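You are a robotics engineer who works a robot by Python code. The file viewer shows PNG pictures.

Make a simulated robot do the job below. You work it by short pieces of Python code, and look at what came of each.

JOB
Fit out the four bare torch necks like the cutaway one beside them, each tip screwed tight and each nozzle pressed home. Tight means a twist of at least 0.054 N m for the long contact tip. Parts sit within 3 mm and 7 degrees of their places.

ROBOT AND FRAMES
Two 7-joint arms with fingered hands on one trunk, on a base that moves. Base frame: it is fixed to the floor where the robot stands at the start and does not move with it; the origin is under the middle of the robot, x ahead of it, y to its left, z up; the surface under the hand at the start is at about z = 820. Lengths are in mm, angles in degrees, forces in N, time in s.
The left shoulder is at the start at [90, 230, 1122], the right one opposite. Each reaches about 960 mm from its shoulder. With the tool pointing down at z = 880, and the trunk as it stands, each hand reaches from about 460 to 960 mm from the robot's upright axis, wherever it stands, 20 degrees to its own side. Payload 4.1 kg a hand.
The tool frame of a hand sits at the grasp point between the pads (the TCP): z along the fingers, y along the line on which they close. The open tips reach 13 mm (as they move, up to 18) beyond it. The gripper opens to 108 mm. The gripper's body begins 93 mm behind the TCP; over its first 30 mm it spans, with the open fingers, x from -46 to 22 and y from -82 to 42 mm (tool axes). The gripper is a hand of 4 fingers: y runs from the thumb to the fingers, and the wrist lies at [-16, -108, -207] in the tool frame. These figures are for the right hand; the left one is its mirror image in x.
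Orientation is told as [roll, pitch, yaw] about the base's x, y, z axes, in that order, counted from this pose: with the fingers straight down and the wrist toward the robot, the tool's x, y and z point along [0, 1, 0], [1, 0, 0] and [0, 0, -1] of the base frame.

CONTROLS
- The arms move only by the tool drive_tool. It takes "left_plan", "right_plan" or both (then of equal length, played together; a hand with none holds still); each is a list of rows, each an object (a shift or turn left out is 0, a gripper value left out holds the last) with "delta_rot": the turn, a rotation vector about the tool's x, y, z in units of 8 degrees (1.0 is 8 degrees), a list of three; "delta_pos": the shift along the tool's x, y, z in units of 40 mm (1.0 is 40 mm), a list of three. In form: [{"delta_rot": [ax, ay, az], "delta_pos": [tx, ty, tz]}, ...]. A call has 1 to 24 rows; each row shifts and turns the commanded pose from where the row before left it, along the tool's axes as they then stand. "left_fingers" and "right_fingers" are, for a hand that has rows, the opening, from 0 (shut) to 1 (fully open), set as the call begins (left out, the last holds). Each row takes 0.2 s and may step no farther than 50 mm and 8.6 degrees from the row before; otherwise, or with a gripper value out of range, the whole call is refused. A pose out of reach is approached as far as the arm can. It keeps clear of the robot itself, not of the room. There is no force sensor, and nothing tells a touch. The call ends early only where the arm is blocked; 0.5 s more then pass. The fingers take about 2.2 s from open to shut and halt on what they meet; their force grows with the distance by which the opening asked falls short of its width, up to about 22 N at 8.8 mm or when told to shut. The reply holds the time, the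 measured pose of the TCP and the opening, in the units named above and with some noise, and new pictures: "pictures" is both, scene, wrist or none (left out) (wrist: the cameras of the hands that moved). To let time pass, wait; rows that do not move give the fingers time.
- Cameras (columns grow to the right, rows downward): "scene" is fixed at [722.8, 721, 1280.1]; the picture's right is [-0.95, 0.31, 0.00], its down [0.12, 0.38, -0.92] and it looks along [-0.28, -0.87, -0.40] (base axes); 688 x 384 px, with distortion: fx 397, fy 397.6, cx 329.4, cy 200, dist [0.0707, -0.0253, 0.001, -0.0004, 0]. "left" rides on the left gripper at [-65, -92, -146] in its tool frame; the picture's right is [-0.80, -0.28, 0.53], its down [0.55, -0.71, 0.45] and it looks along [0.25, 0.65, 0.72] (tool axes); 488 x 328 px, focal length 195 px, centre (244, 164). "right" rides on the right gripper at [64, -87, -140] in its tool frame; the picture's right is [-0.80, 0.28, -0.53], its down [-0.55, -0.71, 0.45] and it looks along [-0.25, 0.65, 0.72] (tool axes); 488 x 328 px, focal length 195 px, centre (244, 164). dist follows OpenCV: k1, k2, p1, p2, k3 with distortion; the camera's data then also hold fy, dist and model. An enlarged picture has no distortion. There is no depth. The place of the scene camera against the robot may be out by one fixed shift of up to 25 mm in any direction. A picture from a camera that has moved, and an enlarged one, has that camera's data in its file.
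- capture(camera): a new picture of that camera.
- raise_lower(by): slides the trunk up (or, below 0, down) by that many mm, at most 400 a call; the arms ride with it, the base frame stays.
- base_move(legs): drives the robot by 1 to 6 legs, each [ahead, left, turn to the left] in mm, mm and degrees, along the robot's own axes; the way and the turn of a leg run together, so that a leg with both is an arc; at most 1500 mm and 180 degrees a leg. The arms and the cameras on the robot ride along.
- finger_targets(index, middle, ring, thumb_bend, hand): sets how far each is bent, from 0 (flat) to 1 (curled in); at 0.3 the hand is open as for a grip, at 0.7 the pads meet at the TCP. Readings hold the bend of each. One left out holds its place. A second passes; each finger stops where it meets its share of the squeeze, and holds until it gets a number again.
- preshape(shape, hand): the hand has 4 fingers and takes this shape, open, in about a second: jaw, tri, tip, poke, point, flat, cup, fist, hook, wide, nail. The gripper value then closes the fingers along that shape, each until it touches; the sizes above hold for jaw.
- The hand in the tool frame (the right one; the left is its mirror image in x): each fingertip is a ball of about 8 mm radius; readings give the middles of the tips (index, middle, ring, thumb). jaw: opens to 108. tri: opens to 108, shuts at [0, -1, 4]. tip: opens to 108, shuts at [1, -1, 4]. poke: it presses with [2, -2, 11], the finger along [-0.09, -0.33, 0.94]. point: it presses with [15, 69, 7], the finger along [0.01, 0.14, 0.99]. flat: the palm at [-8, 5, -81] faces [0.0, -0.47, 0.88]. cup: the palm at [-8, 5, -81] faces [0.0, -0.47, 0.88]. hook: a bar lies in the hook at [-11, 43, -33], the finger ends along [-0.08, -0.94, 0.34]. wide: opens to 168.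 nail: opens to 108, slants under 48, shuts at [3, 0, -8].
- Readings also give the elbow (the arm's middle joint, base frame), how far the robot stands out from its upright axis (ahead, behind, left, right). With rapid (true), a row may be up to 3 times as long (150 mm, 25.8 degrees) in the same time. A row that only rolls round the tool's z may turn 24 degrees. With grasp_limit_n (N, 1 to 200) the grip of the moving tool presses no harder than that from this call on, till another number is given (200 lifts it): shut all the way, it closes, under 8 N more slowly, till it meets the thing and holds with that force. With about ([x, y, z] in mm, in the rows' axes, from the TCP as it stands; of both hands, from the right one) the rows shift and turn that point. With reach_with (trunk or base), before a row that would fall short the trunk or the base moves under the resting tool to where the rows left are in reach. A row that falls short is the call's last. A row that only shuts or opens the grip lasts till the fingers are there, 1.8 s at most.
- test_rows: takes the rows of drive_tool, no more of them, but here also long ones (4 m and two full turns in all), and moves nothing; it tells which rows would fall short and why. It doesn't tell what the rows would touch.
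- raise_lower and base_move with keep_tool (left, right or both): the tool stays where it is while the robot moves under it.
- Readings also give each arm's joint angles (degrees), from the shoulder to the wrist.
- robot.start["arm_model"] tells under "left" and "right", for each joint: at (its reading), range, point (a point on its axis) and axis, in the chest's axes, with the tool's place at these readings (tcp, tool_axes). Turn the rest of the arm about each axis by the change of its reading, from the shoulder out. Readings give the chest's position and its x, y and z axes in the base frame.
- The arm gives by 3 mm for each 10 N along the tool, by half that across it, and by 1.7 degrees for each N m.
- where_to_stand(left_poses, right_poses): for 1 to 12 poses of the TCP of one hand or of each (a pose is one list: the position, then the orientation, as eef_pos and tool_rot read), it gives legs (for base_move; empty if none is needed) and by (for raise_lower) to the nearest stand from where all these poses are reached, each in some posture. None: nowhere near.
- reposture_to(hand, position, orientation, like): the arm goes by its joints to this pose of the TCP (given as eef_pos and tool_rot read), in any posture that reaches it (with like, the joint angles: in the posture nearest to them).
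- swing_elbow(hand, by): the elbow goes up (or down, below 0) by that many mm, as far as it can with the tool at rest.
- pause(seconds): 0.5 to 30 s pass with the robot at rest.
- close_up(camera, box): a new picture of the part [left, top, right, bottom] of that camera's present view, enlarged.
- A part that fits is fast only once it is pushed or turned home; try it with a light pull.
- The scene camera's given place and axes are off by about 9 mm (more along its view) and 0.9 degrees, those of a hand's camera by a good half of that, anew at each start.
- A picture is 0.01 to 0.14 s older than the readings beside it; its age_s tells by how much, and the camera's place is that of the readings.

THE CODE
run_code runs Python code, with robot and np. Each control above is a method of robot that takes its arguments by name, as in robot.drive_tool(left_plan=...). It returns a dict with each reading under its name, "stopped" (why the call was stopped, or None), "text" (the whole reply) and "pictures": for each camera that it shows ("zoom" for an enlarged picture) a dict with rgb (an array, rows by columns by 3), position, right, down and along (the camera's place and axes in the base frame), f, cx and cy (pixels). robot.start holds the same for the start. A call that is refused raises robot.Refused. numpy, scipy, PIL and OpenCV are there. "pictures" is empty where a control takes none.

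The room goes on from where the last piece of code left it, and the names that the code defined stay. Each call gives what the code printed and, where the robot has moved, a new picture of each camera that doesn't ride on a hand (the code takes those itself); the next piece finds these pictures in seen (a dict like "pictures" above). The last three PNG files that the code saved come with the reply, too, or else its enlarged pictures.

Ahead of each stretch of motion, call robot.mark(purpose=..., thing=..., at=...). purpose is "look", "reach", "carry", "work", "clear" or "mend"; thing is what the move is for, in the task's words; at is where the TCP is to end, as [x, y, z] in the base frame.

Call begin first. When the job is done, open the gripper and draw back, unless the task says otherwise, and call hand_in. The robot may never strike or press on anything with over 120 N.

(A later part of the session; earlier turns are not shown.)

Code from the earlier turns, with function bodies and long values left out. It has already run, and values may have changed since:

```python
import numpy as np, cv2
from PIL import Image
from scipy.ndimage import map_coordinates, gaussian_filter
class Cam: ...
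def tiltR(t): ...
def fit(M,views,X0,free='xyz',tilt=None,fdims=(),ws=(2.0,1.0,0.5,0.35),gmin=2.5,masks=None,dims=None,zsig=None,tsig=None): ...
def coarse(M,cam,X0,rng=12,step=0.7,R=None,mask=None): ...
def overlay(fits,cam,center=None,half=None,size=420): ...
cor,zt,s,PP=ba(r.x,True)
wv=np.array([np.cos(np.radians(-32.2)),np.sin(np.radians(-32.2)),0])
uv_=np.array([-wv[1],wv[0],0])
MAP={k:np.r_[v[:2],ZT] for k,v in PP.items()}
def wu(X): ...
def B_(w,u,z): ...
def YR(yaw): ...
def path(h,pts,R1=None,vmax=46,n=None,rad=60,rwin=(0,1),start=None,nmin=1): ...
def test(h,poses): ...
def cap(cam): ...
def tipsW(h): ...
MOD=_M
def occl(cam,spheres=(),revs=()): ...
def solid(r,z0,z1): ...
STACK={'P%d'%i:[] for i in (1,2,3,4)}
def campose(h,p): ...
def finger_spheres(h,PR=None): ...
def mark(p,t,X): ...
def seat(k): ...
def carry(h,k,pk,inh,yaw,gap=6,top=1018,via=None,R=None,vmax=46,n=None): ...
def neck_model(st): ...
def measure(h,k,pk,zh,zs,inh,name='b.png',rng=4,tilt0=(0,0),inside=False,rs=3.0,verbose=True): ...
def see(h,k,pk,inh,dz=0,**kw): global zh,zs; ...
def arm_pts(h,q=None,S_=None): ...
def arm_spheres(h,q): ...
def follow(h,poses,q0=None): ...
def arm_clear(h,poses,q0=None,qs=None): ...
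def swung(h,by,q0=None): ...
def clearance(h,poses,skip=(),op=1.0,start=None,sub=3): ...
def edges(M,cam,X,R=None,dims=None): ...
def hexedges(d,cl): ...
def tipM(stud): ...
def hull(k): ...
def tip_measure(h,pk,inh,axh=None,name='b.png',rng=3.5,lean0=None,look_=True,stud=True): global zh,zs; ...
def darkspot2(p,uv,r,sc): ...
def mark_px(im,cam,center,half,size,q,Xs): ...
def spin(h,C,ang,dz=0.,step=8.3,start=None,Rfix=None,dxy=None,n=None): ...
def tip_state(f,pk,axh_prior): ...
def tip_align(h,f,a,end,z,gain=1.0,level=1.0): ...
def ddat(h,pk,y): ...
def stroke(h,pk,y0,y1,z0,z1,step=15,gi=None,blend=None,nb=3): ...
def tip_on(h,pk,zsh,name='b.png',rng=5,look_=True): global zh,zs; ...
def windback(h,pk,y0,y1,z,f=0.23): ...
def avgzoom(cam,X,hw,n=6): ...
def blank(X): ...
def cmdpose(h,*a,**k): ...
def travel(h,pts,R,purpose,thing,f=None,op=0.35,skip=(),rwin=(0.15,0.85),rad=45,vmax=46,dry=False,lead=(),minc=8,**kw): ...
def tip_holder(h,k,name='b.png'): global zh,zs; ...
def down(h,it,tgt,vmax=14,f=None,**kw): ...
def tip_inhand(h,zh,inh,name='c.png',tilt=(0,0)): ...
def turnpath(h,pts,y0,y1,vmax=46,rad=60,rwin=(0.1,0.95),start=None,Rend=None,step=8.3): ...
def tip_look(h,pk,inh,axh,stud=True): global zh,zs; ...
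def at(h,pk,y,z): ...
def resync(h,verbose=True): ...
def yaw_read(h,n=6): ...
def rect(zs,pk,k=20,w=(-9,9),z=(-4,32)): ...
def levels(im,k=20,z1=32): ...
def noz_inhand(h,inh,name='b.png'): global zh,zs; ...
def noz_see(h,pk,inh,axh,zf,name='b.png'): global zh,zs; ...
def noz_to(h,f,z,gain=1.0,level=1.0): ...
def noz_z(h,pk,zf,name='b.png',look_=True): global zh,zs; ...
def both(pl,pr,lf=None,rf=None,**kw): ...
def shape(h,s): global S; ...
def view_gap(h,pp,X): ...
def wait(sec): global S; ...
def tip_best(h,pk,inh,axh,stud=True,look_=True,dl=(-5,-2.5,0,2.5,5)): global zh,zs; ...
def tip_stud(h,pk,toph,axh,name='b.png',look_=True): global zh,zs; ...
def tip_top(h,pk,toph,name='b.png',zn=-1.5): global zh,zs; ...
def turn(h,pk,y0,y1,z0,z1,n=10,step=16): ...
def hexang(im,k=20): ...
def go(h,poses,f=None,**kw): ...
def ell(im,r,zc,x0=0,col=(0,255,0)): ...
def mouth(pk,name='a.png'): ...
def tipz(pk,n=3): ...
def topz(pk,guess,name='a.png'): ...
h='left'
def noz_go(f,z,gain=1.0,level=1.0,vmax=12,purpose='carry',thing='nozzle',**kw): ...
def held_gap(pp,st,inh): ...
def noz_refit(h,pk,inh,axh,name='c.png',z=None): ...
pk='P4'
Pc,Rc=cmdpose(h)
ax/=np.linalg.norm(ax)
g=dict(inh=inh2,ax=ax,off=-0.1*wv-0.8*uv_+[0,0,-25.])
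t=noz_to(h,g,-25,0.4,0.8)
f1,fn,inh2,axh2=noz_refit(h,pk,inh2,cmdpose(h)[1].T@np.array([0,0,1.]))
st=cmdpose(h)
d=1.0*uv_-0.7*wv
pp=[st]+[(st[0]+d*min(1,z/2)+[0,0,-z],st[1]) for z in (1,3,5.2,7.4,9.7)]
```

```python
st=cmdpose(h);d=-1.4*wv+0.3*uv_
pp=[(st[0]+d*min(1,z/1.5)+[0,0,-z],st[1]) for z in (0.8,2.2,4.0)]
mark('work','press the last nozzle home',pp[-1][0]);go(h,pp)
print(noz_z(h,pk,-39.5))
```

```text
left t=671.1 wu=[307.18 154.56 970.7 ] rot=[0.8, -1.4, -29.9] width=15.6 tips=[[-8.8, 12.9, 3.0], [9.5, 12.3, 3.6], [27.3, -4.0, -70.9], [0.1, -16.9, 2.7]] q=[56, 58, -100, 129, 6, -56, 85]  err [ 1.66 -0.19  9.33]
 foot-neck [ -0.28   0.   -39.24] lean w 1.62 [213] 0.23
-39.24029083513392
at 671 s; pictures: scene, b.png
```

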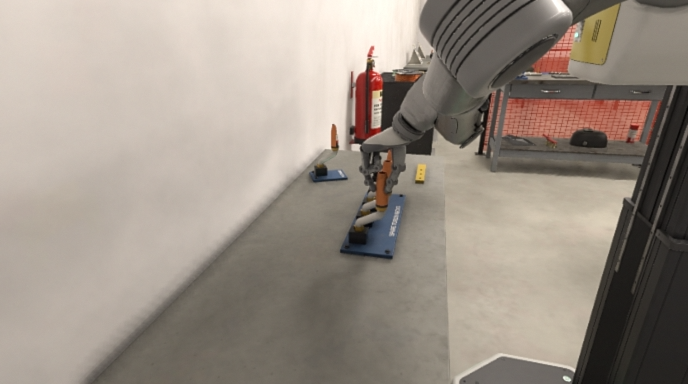

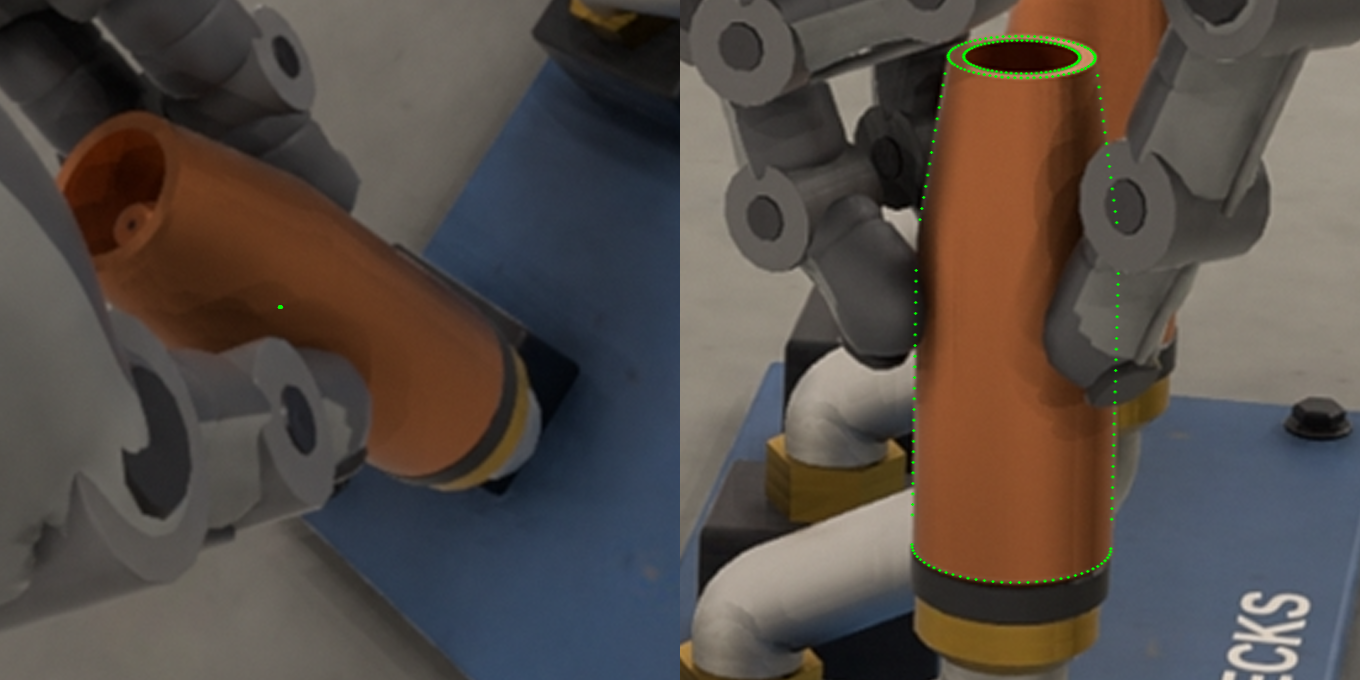

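```python
z=avgzoom('scene',MAP[pk]+[0,0,-38],(26,15),n=6);im=rect(z,pk,k=28,w=(-17,17),z=(-54,-30))
Image.fromarray(np.clip((im/255.)**0.55*255,0,255).astype(np.uint8)).save('a.png')
Rc=cmdpose(h)[1]
f1,fn,inh2,axh2=noz_refit(h,pk,np.array([-0.5,-5,37.0]),Rc.T@np.array([0,0,1.]))
```

```text
hand view: foot-neck [  0.03  -0.3  -40.36] lean [1.31 0.43] in hand [-0.82 -4.33 38.22] [104] 0.16 [69] 0.16
at 671 s; pictures: a.png, c.png
```

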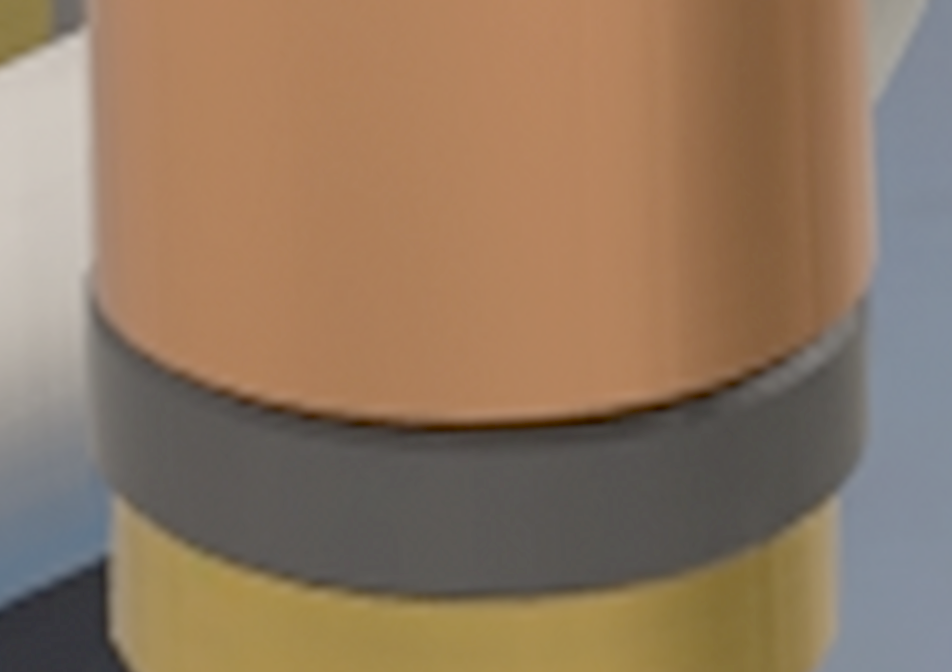

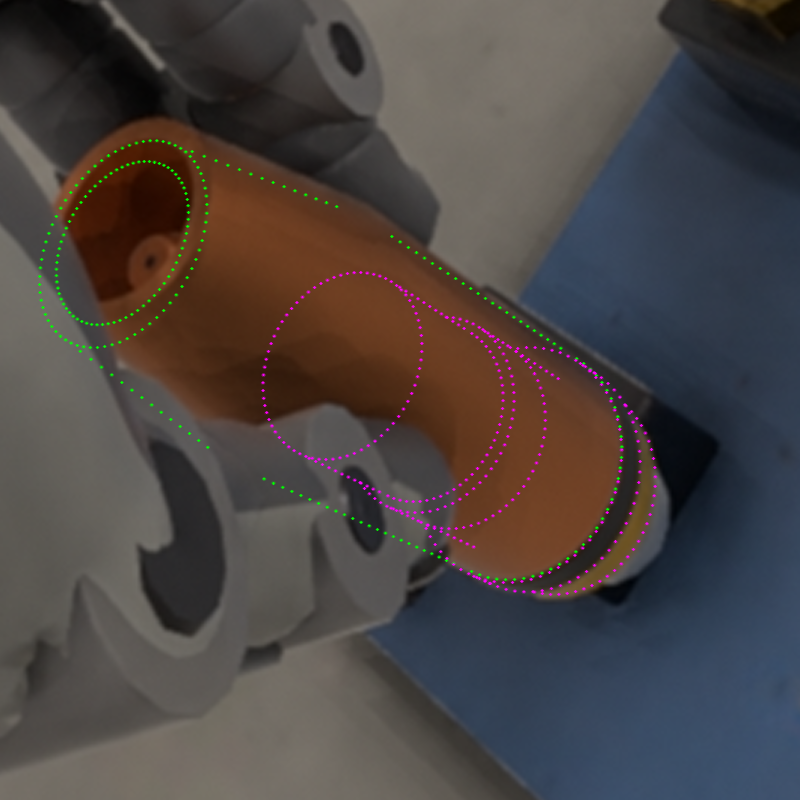

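```python
def noz_lean(h,pk,name='c.png',zf=-39.5):
    z=avgzoom(h,MAP[pk]+[0,0,-5],(84,56),n=4)
    P,R=campose(h,z);ch=Cam(z,cor[h]);sp=finger_spheres(h,(P,R));M=MOD['N'];mh=occl(ch,sp);res=[]
    NM=neck_model(STACK[pk]);X=MAP[pk]+[0,0,2.0]
    mn=occl(ch,sp,[(solid(14.3,-0.5,72),X+[0,0,zf],np.eye(3))])
    uv,s=coarse(M,ch,X+[0,0,zf],rng=4,step=0.3,mask=mh)
    for x0 in (X+[0,0,zf],ch.onz(*uv,X[2]+zf)):
      for lw in (-1,1,3):
        for lu in (-3,-1.5,0,1.5):
            a0=np.array([0,0,1.])+np.radians(lw)*wv+np.radians(lu)*uv_;t0=np.degrees([-a0[1],a0[0]])
            f1=fit(M,[ch],x0,free='xyzt',ws=(1.5,1.0,0.6,0.4),masks=[mh],zsig=0.4,tilt=t0,tsig=2.5,gmin=1.5)
            res.append((f1['n'][0]*(1-2*min(f1['rms'],0.4)),f1))
    res.sort(key=lambda r:-r[0])
    for s,f1 in res[:3]: print(round(s),'lean',np.degrees(wu(tiltR(f1['tilt'])[:,2])[:2]),wu(f1['X']-MAP[pk]),f1['n'],round(f1['rms'],2))
    Image.fromarray(overlay([res[0][1]],ch,center=MAP[pk]+[0,0,-8],half=50,size=800)).save(name)
    return np.degrees(wu(tiltR(res[0][1]['tilt'])[:,2])[:2])
ln=noz_lean(h,pk)
```

```text
142 lean [ 1.7  -1.14] [ -0.71  -0.59 -36.47] [180] 0.1
142 lean [ 1.69 -1.14] [ -0.71  -0.59 -36.46] [180] 0.11
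108 lean [ 1.49 -0.19] [  0.25  -1.72 -37.18] [149] 0.14
at 671 s; pictures: c.png
```

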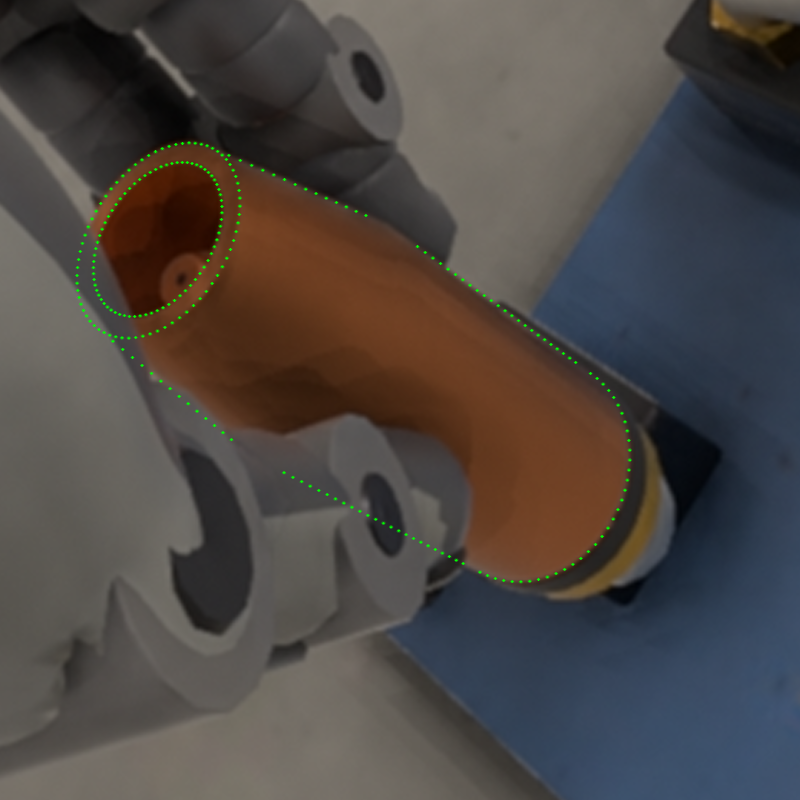

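```python
st=cmdpose(h)
ax=np.array([0,0,1.])+np.radians(1.5)*wv+np.radians(-1.1)*uv_;ax/=np.linalg.norm(ax)
g=dict(inh=np.array([-0.5,-4.5,38.]),ax=ax,off=np.array([0,0,-39.3]))
t=noz_to(h,g,-39.3,0,1.0);t=(t[0]-0.7*wv+0.5*uv_,t[1]);print(wu(t[0]-st[0]))
mid=((st[0]+t[0])/2+[0,0,0.5],t[1])
pp=[mid,(t[0]+[0,0,0.0],t[1]),(t[0]+[0,0,-1.2],t[1])]
mark('work','press the last nozzle home',pp[-1][0]);go(h,pp)
print(noz_z(h,pk,-39.5))
ln=noz_lean(h,pk)
z=avgzoom('scene',MAP[pk]+[0,0,-38],(26,15),n=6);im=rect(z,pk,k=28,w=(-17,17),z=(-54,-30))
Image.fromarray(np.clip((im/255.)**0.55*255,0,255).astype(np.uint8)).save('a.png')
```

```text
[-1.7   1.23  0.11]
left t=672.4 wu=[305.8  154.88 970.3 ] rot=[0.7, -3.5, -30.2] width=15.4 tips=[[-10.2, 13.0, 3.1], [9.5, 12.3, 3.6], [27.3, -4.0, -70.9], [-0.3, -15.4, 2.0]] q=[54, 58, -99, 129, 2, -56, 86]  err [ 1.97 -1.1  10.02]
 foot-neck [ -0.15  -0.   -39.61] lean w 0.31 [217] 0.17
-39.606771331460095
132 lean [ 0.37 -0.22] [  0.58  -2.32 -37.97] [173] 0.12
131 lean [ 0.37 -0.22] [  0.58  -2.32 -37.98] [174] 0.12
122 lean [ 0.47 -0.22] [  0.66  -2.32 -38.15] [172] 0.14
at 672 s; pictures: scene, b.png, c.png, a.png
```

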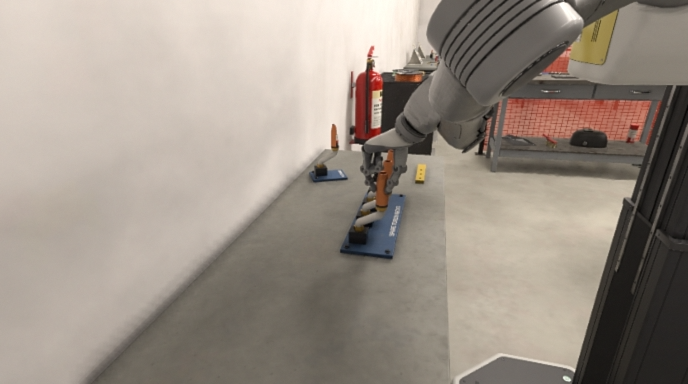

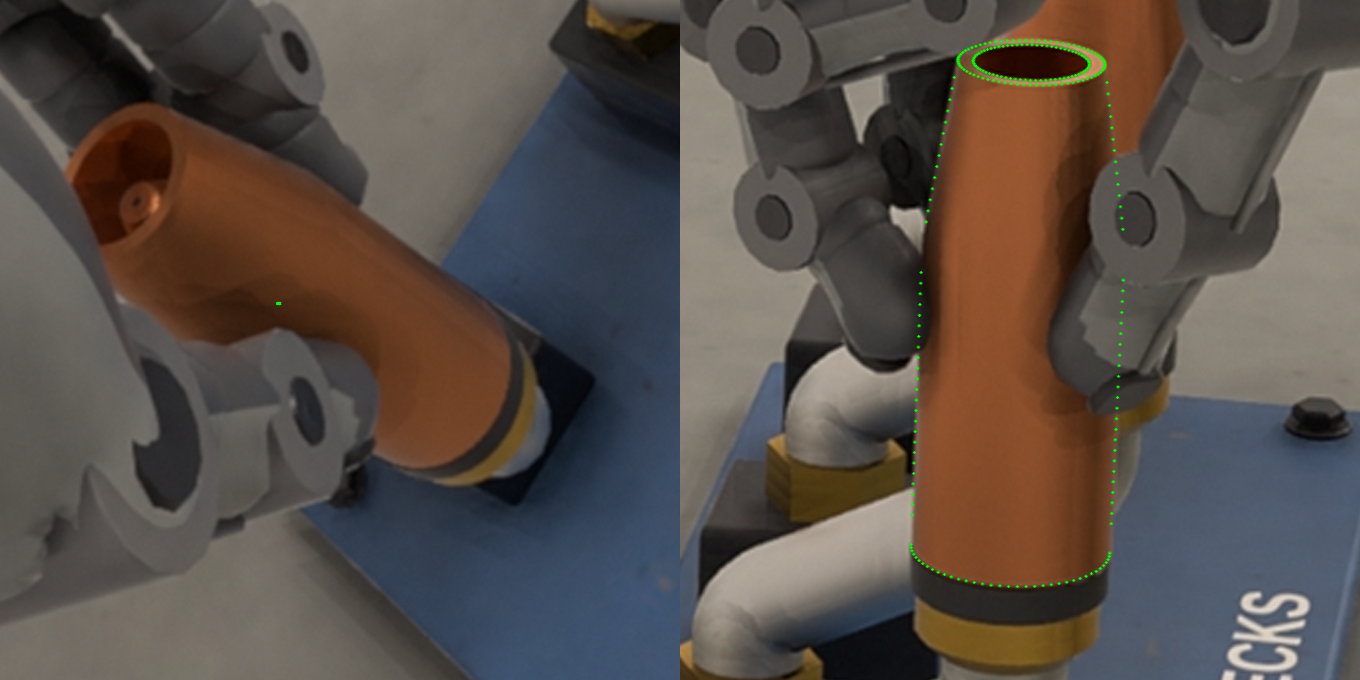

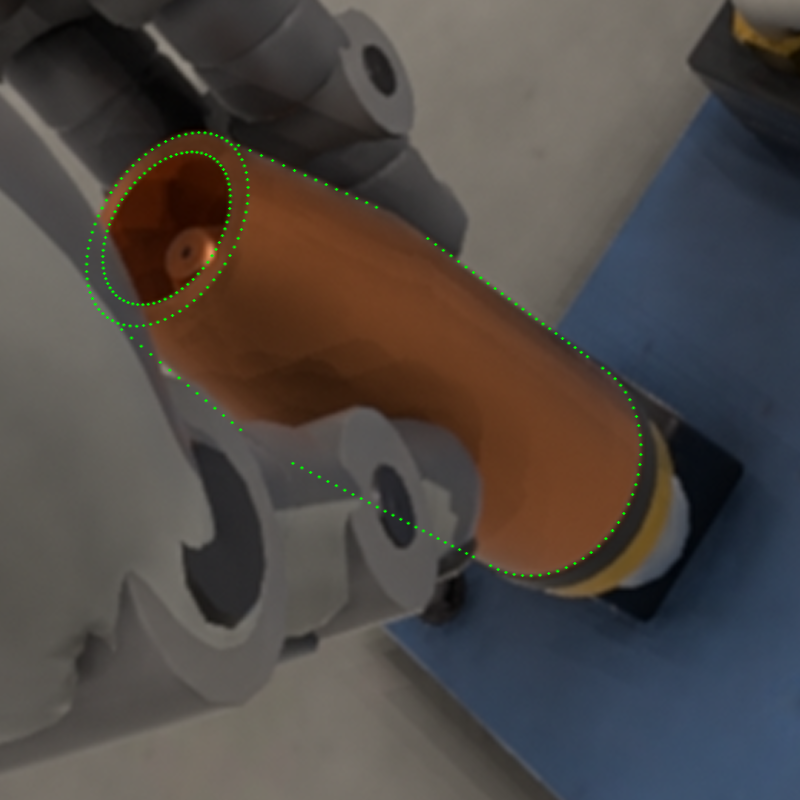

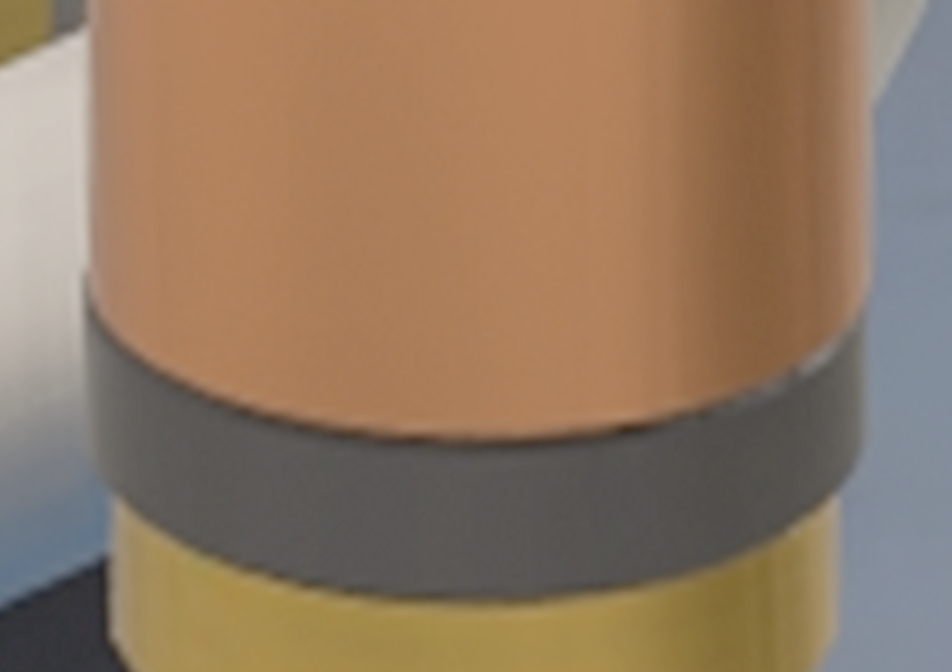

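```python
def band(pk,xs=(7,9,11),k=28,n=8):
    z=avgzoom('scene',MAP[pk]+[0,0,-40],(26,15),n=n);im=rect(z,pk,k=k,w=(-17,17),z=(-54,-30));g=gaussian_filter(im.astype(float),(1,4,0))
    out=[]
    for x in xs:
        col=g[:,int((x+17)*k)];red=col[:,0]-col[:,2];d=np.gradient(gaussian_filter(red,2))
        a,b=int(9*k),int(17*k);i=a+np.argmin(d[a:b]);w=np.clip(-d[i-12:i+13]+0.3*d[i],0,None);t=(w*np.arange(i-12,i+13)).sum()/w.sum()
        a2=int(t+3*k);j=a2+np.argmax(d[a2:min(a2+int(4.5*k),len(d)-13)]);w=np.clip(d[j-12:j+13]-0.3*d[j],0,None);bt=(w*np.arange(j-12,j+13)).sum()/w.sum()
        out.append(round((bt-t)/k,2))
    return out,np.clip((im/255.)**0.55*255,0,255).astype(np.uint8)
ims=[]
for q in ('P1','P2','P3','P4'):
    o,im=band(q);print(q,o);ims.append(im[:,420:])
Image.fromarray(np.hstack(ims)[::2,::2]).save('a.png')
print(band('P4',xs=(-10,-6,0,6,10))[0])
```

```text
P1 [np.float64(5.32), np.float64(3.35), np.float64(3.72)]
P2 [np.float64(6.36), np.float64(5.52), np.float64(5.26)]
P3 [np.float64(6.72), np.float64(6.4), np.float64(3.08)]
P4 [np.float64(6.01), np.float64(5.92), np.float64(5.84)]
[np.float64(5.97), np.float64(6.04), np.float64(6.01), np.float64(5.98), np.float64(5.87)]
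at 672 s; pictures: a.png
```

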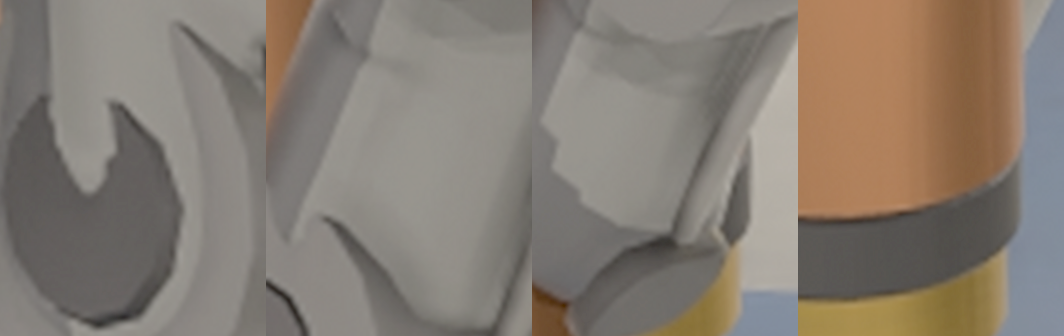

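```python
st=cmdpose(h)
pp=[(st[0]+0.1*z*uv_+[0,0,-z],st[1]) for z in (1.3,2.8)]
mark('work','press the last nozzle home',pp[-1][0]);go(h,pp)
print(noz_z(h,pk,-39.5))
o,im=band('P4',xs=(-10,-6,0,6,10));print(o);Image.fromarray(im).save('a.png')
```

```text
left t=673.3 wu=[307.46 156.75 969.2 ] rot=[0.7, -3.7, -30.2] width=15.4 tips=[[-10.2, 13.0, 3.1], [9.5, 12.3, 3.6], [27.3, -4.0, -70.9], [-0.3, -15.4, 2.0]] q=[54, 58, -99, 129, 2, -56, 86]  err [ 3.63  0.49 11.72]
 foot-neck [ -0.13  -0.   -39.65] lean w 0.16 [203] 0.16
-39.65350960717717
[np.float64(5.93), np.float64(6.02), np.float64(5.98), np.float64(5.98), np.float64(5.88)]
at 673 s; pictures: scene, b.png, a.png
```

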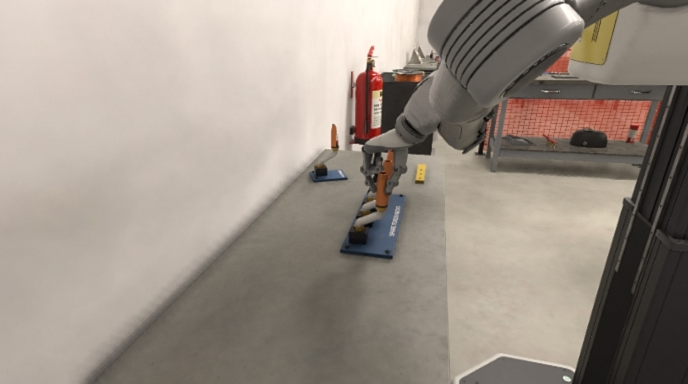

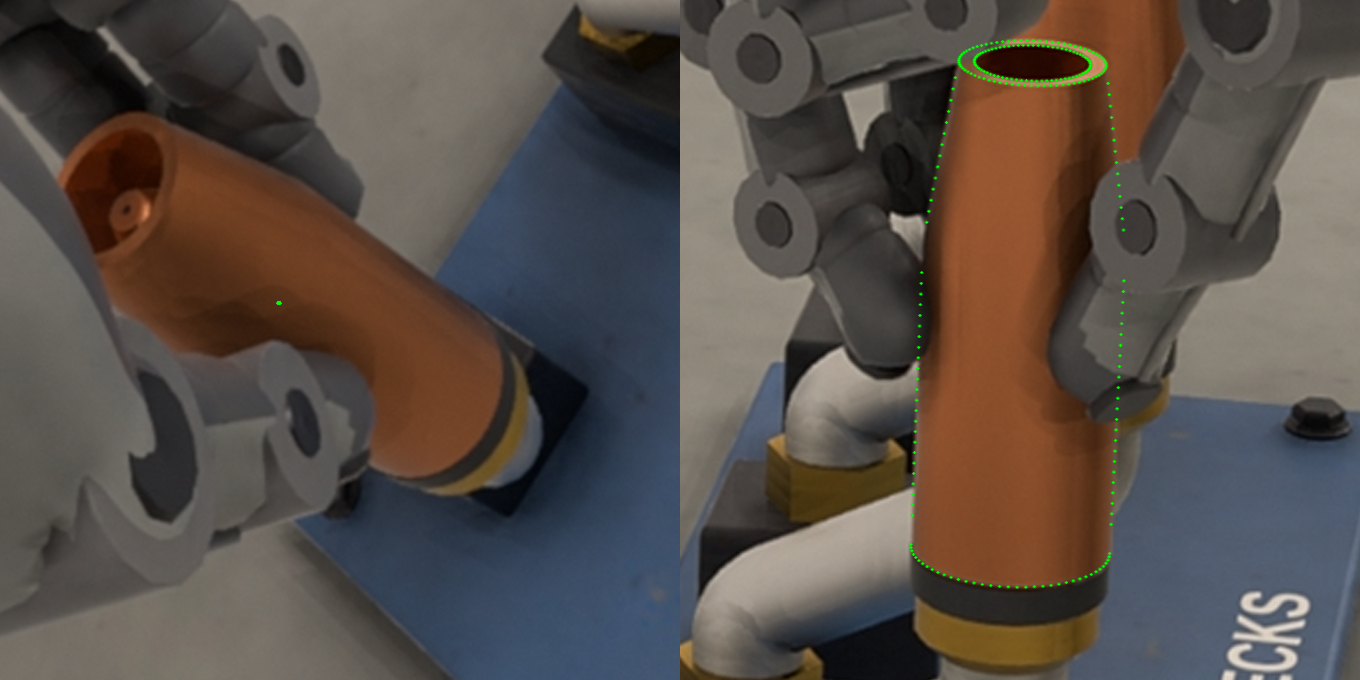

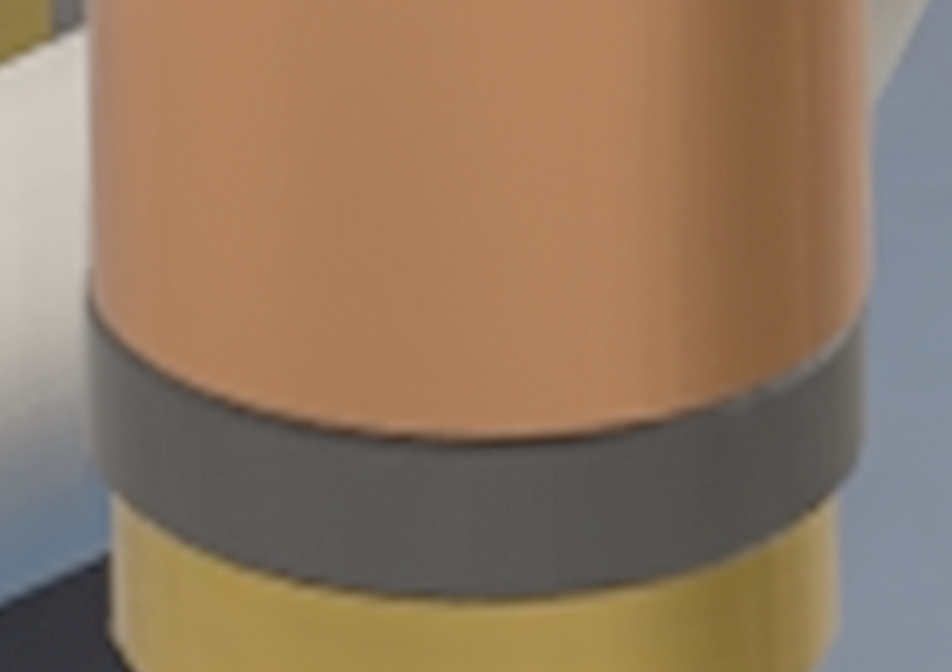

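```python
st=cmdpose(h);d=1.6*wv-0.7*uv_
pp=[(st[0]+d*0.5+[0,0,5.5],st[1]),(st[0]+d+[0,0,10.3],st[1]),(st[0]+d+[0,0,10.3],st[1]),(st[0]+d+[0,0,12.5],st[1]),(st[0]+d+[0,0,14.5],st[1])]
mark('work','try the last nozzle with a light pull',pp[-1][0]);go(h,pp,f=0,grasp_limit_n=3)
print(noz_z(h,pk,-39.5))
print(band('P4',xs=(-10,-6,0,6,10))[0])
```

```text
left t=674.8 wu=[305.98 157.23 972.4 ] rot=[0.4, -2.7, -30.2] width=16.2 tips=[[-8.8, 15.7, 3.8], [10.2, 14.1, 5.1], [27.1, -5.9, -67.5], [-0.2, -16.3, 1.6]] q=[55, 58, -99, 130, 4, -56, 85]  err [0.55 1.67 0.42]
 foot-neck [ -0.08  -0.   -39.51] lean w -0.08 [212] 0.14
-39.5055943192923
[np.float64(5.91), np.float64(6.01), np.float64(6.0), np.float64(5.97), np.float64(5.86)]
at 675 s; pictures: scene, b.png
```

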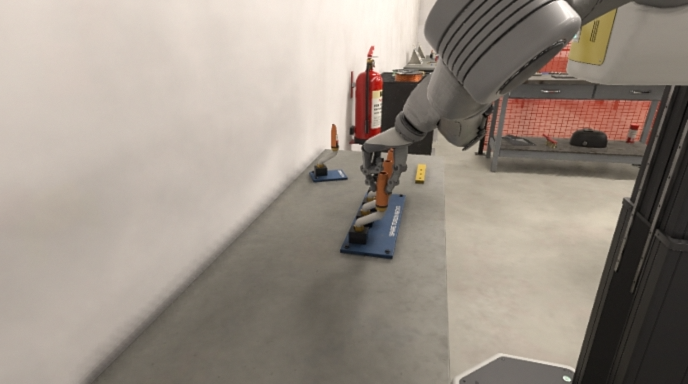

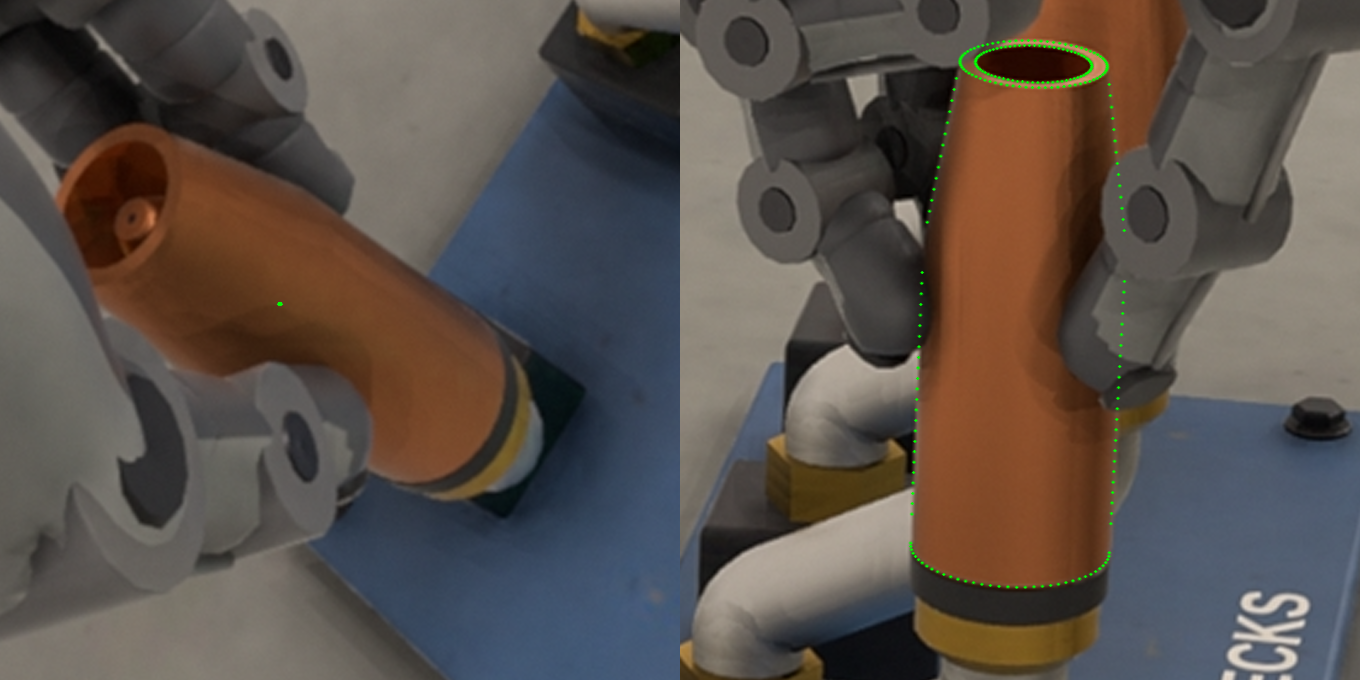

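```python
STACK['P4'].append('N');st=cmdpose(h)
for end_ in (B_(400,380,1090),B_(440,420,1060),B_(380,330,1110),B_(300,520,1130),B_(480,440,1040)):
    pts=[st[0]+[0,0,80],end_]
    pp=[st]+path(h,pts,YR(-15),rad=40,start=st,rwin=(0.25,1))
    print(wu(end_),len(pp),test(h,pp).split('\n')[0][:80],np.round(np.max(follow(h,pp),0))[3],clearance(h,pp,skip=('P4',),op=1.0,start=st)[:3],view_gap(h,pp,MAP['P1']+[0,0,30])[0],view_gap(h,pp,MAP['P4']+[0,0,-40])[0])
```

```text
[ 400.  380. 1090.] 11 every row is in reach 139.0 [('P4n', (41.9, 34)), ('P3', (45.0, 7)), ('P3n', (70.3, 0))] 77.0 161.0
[ 440.  420. 1060.] 12 every row is in reach 138.0 [('P4n', (41.9, 34)), ('P3', (45.0, 7)), ('P3n', (70.3, 0))] 43.0 119.0
[ 380.  330. 1110.] 10 every row is in reach 139.0 [('P4n', (41.9, 34)), ('P3', (45.0, 7)), ('P3n', (70.3, 0))] 111.0 198.0
[ 300.  520. 1130.] 14 every row is in reach 142.0 [('P4n', (41.9, 34)), ('P3', (45.0, 7)), ('P3n', (70.3, 0))] 115.0 171.0
[ 480.  440. 1040.] 13 every row is in reach 138.0 [('P4n', (41.9, 34)), ('P3', (45.0, 7)), ('P3n', (70.3, 0))] 52.0 107.0
at 675 s; pictures: scene
```

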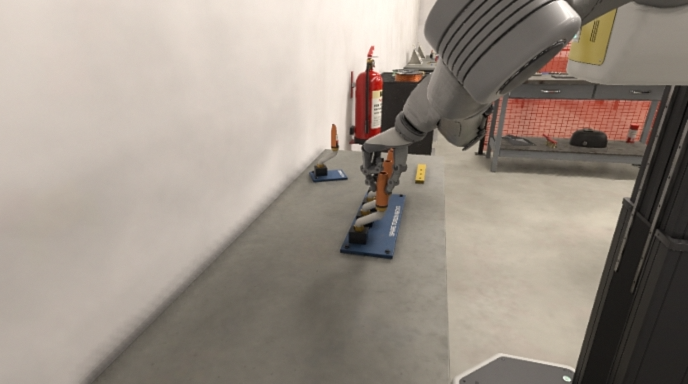

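```python
ld=[(st[0]+[0,0,0.4],st[1]),(st[0]+[0,0,2.0],st[1])]
ok=travel(h,[st[0]+[0,0,80],B_(400,380,1090)],YR(-15),'clear','last nozzle',f=1.0,op=1.0,skip=('P4',),lead=ld,rad=40,rwin=(0.25,1),grasp_limit_n=200)
ims=[]
for q in ('P1','P2','P3','P4'):
    o,im=band(q,xs=(8,10,12));print(q,o);ims.append(im[:,420:])
Image.fromarray(np.hstack(ims)[::2,::2]).save('a.png')
z=avgzoom('scene',(MAP['P2']+MAP['P3'])/2+[0,0,-40]+70*wv,(110,62),n=3);Image.fromarray(cv2.resize(z['rgb'],None,fx=2,fy=2,interpolation=cv2.INTER_CUBIC)).save('b.png')
pl_=cap('left');pr_=cap('right')
Image.fromarray(np.hstack([cv2.resize(p['rgb'],None,fx=1.6,fy=1.6,interpolation=cv2.INTER_CUBIC) for p in (pl_,pr_)])).save('c.png')
```

```text
rows 12 clear [('P4n', (42.1, 34)), ('P3', (45.0, 7)), ('P3n', (70.4, 0)), ('P2', (130.9, 7))] every row is in reach
left t=680.4 wu=[ 401.36  378.84 1092.6 ] rot=[0.0, -0.2, -15.3] width=106.1 tips=[[-9.3, 60.0, 3.9], [9.9, 62.5, 4.0], [26.4, -8.2, -60.4], [7.3, -61.0, 1.6]] q=[71, 88, -98, 125, 38, -35, 69]  err [ 1.36 -1.16  2.6 ]
P1 [np.float64(6.06), np.float64(5.95), np.float64(5.86)]
P2 [np.float64(5.83), np.float64(5.81), np.float64(5.65)]
P3 [np.float64(5.96), np.float64(5.95), np.float64(5.91)]
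P4 [np.float64(5.91), np.float64(5.86), np.float64(5.69)]
at 680 s; pictures: scene, a.png, b.png, c.png
```

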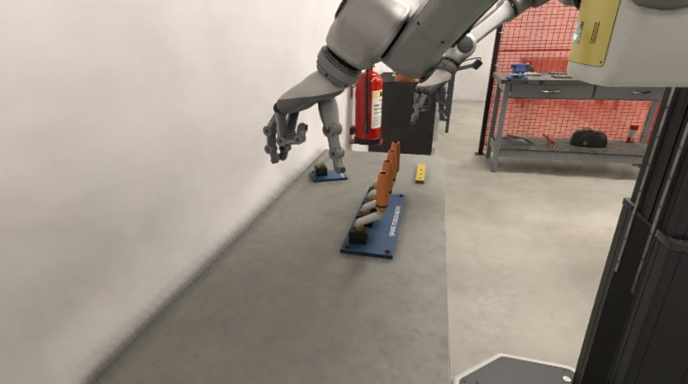

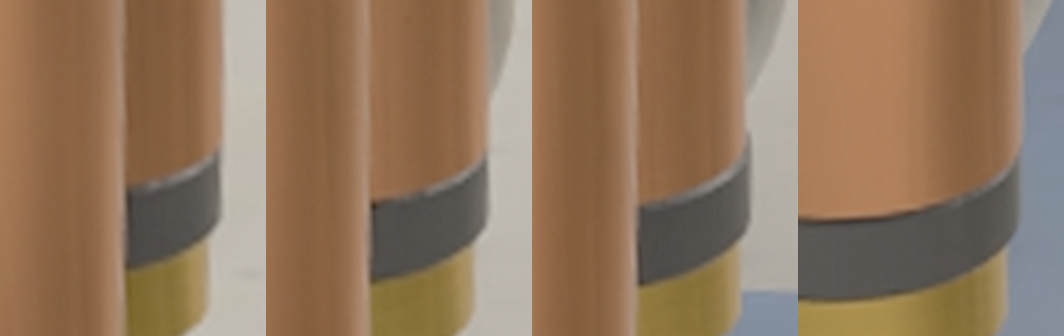

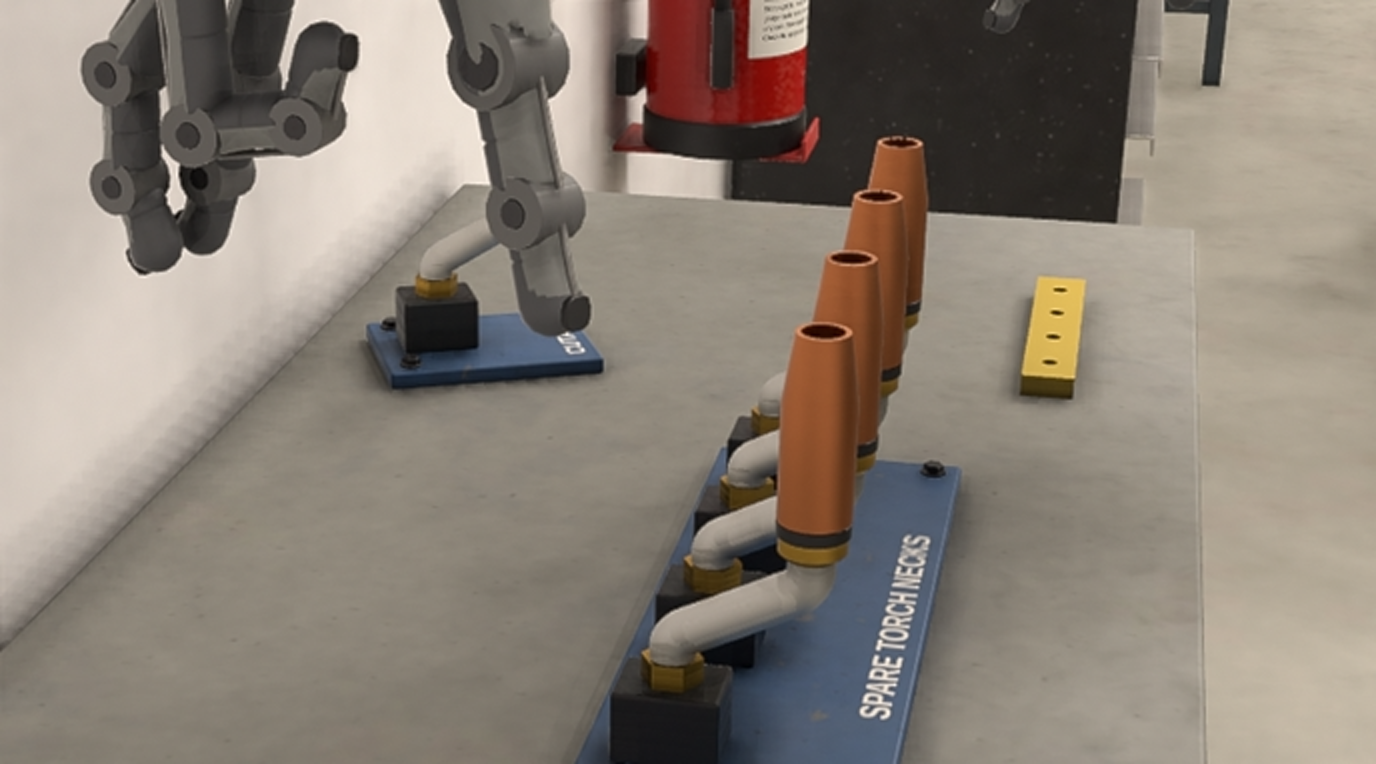

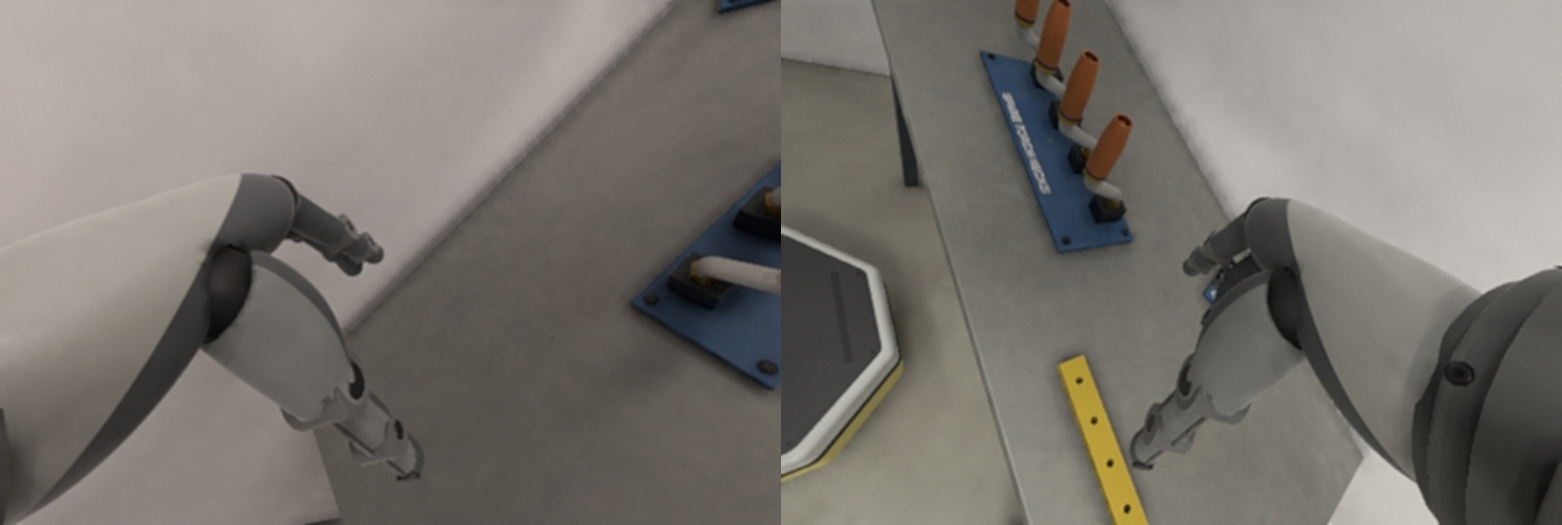

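Request:
hand_in()

```text
Handed in.
```

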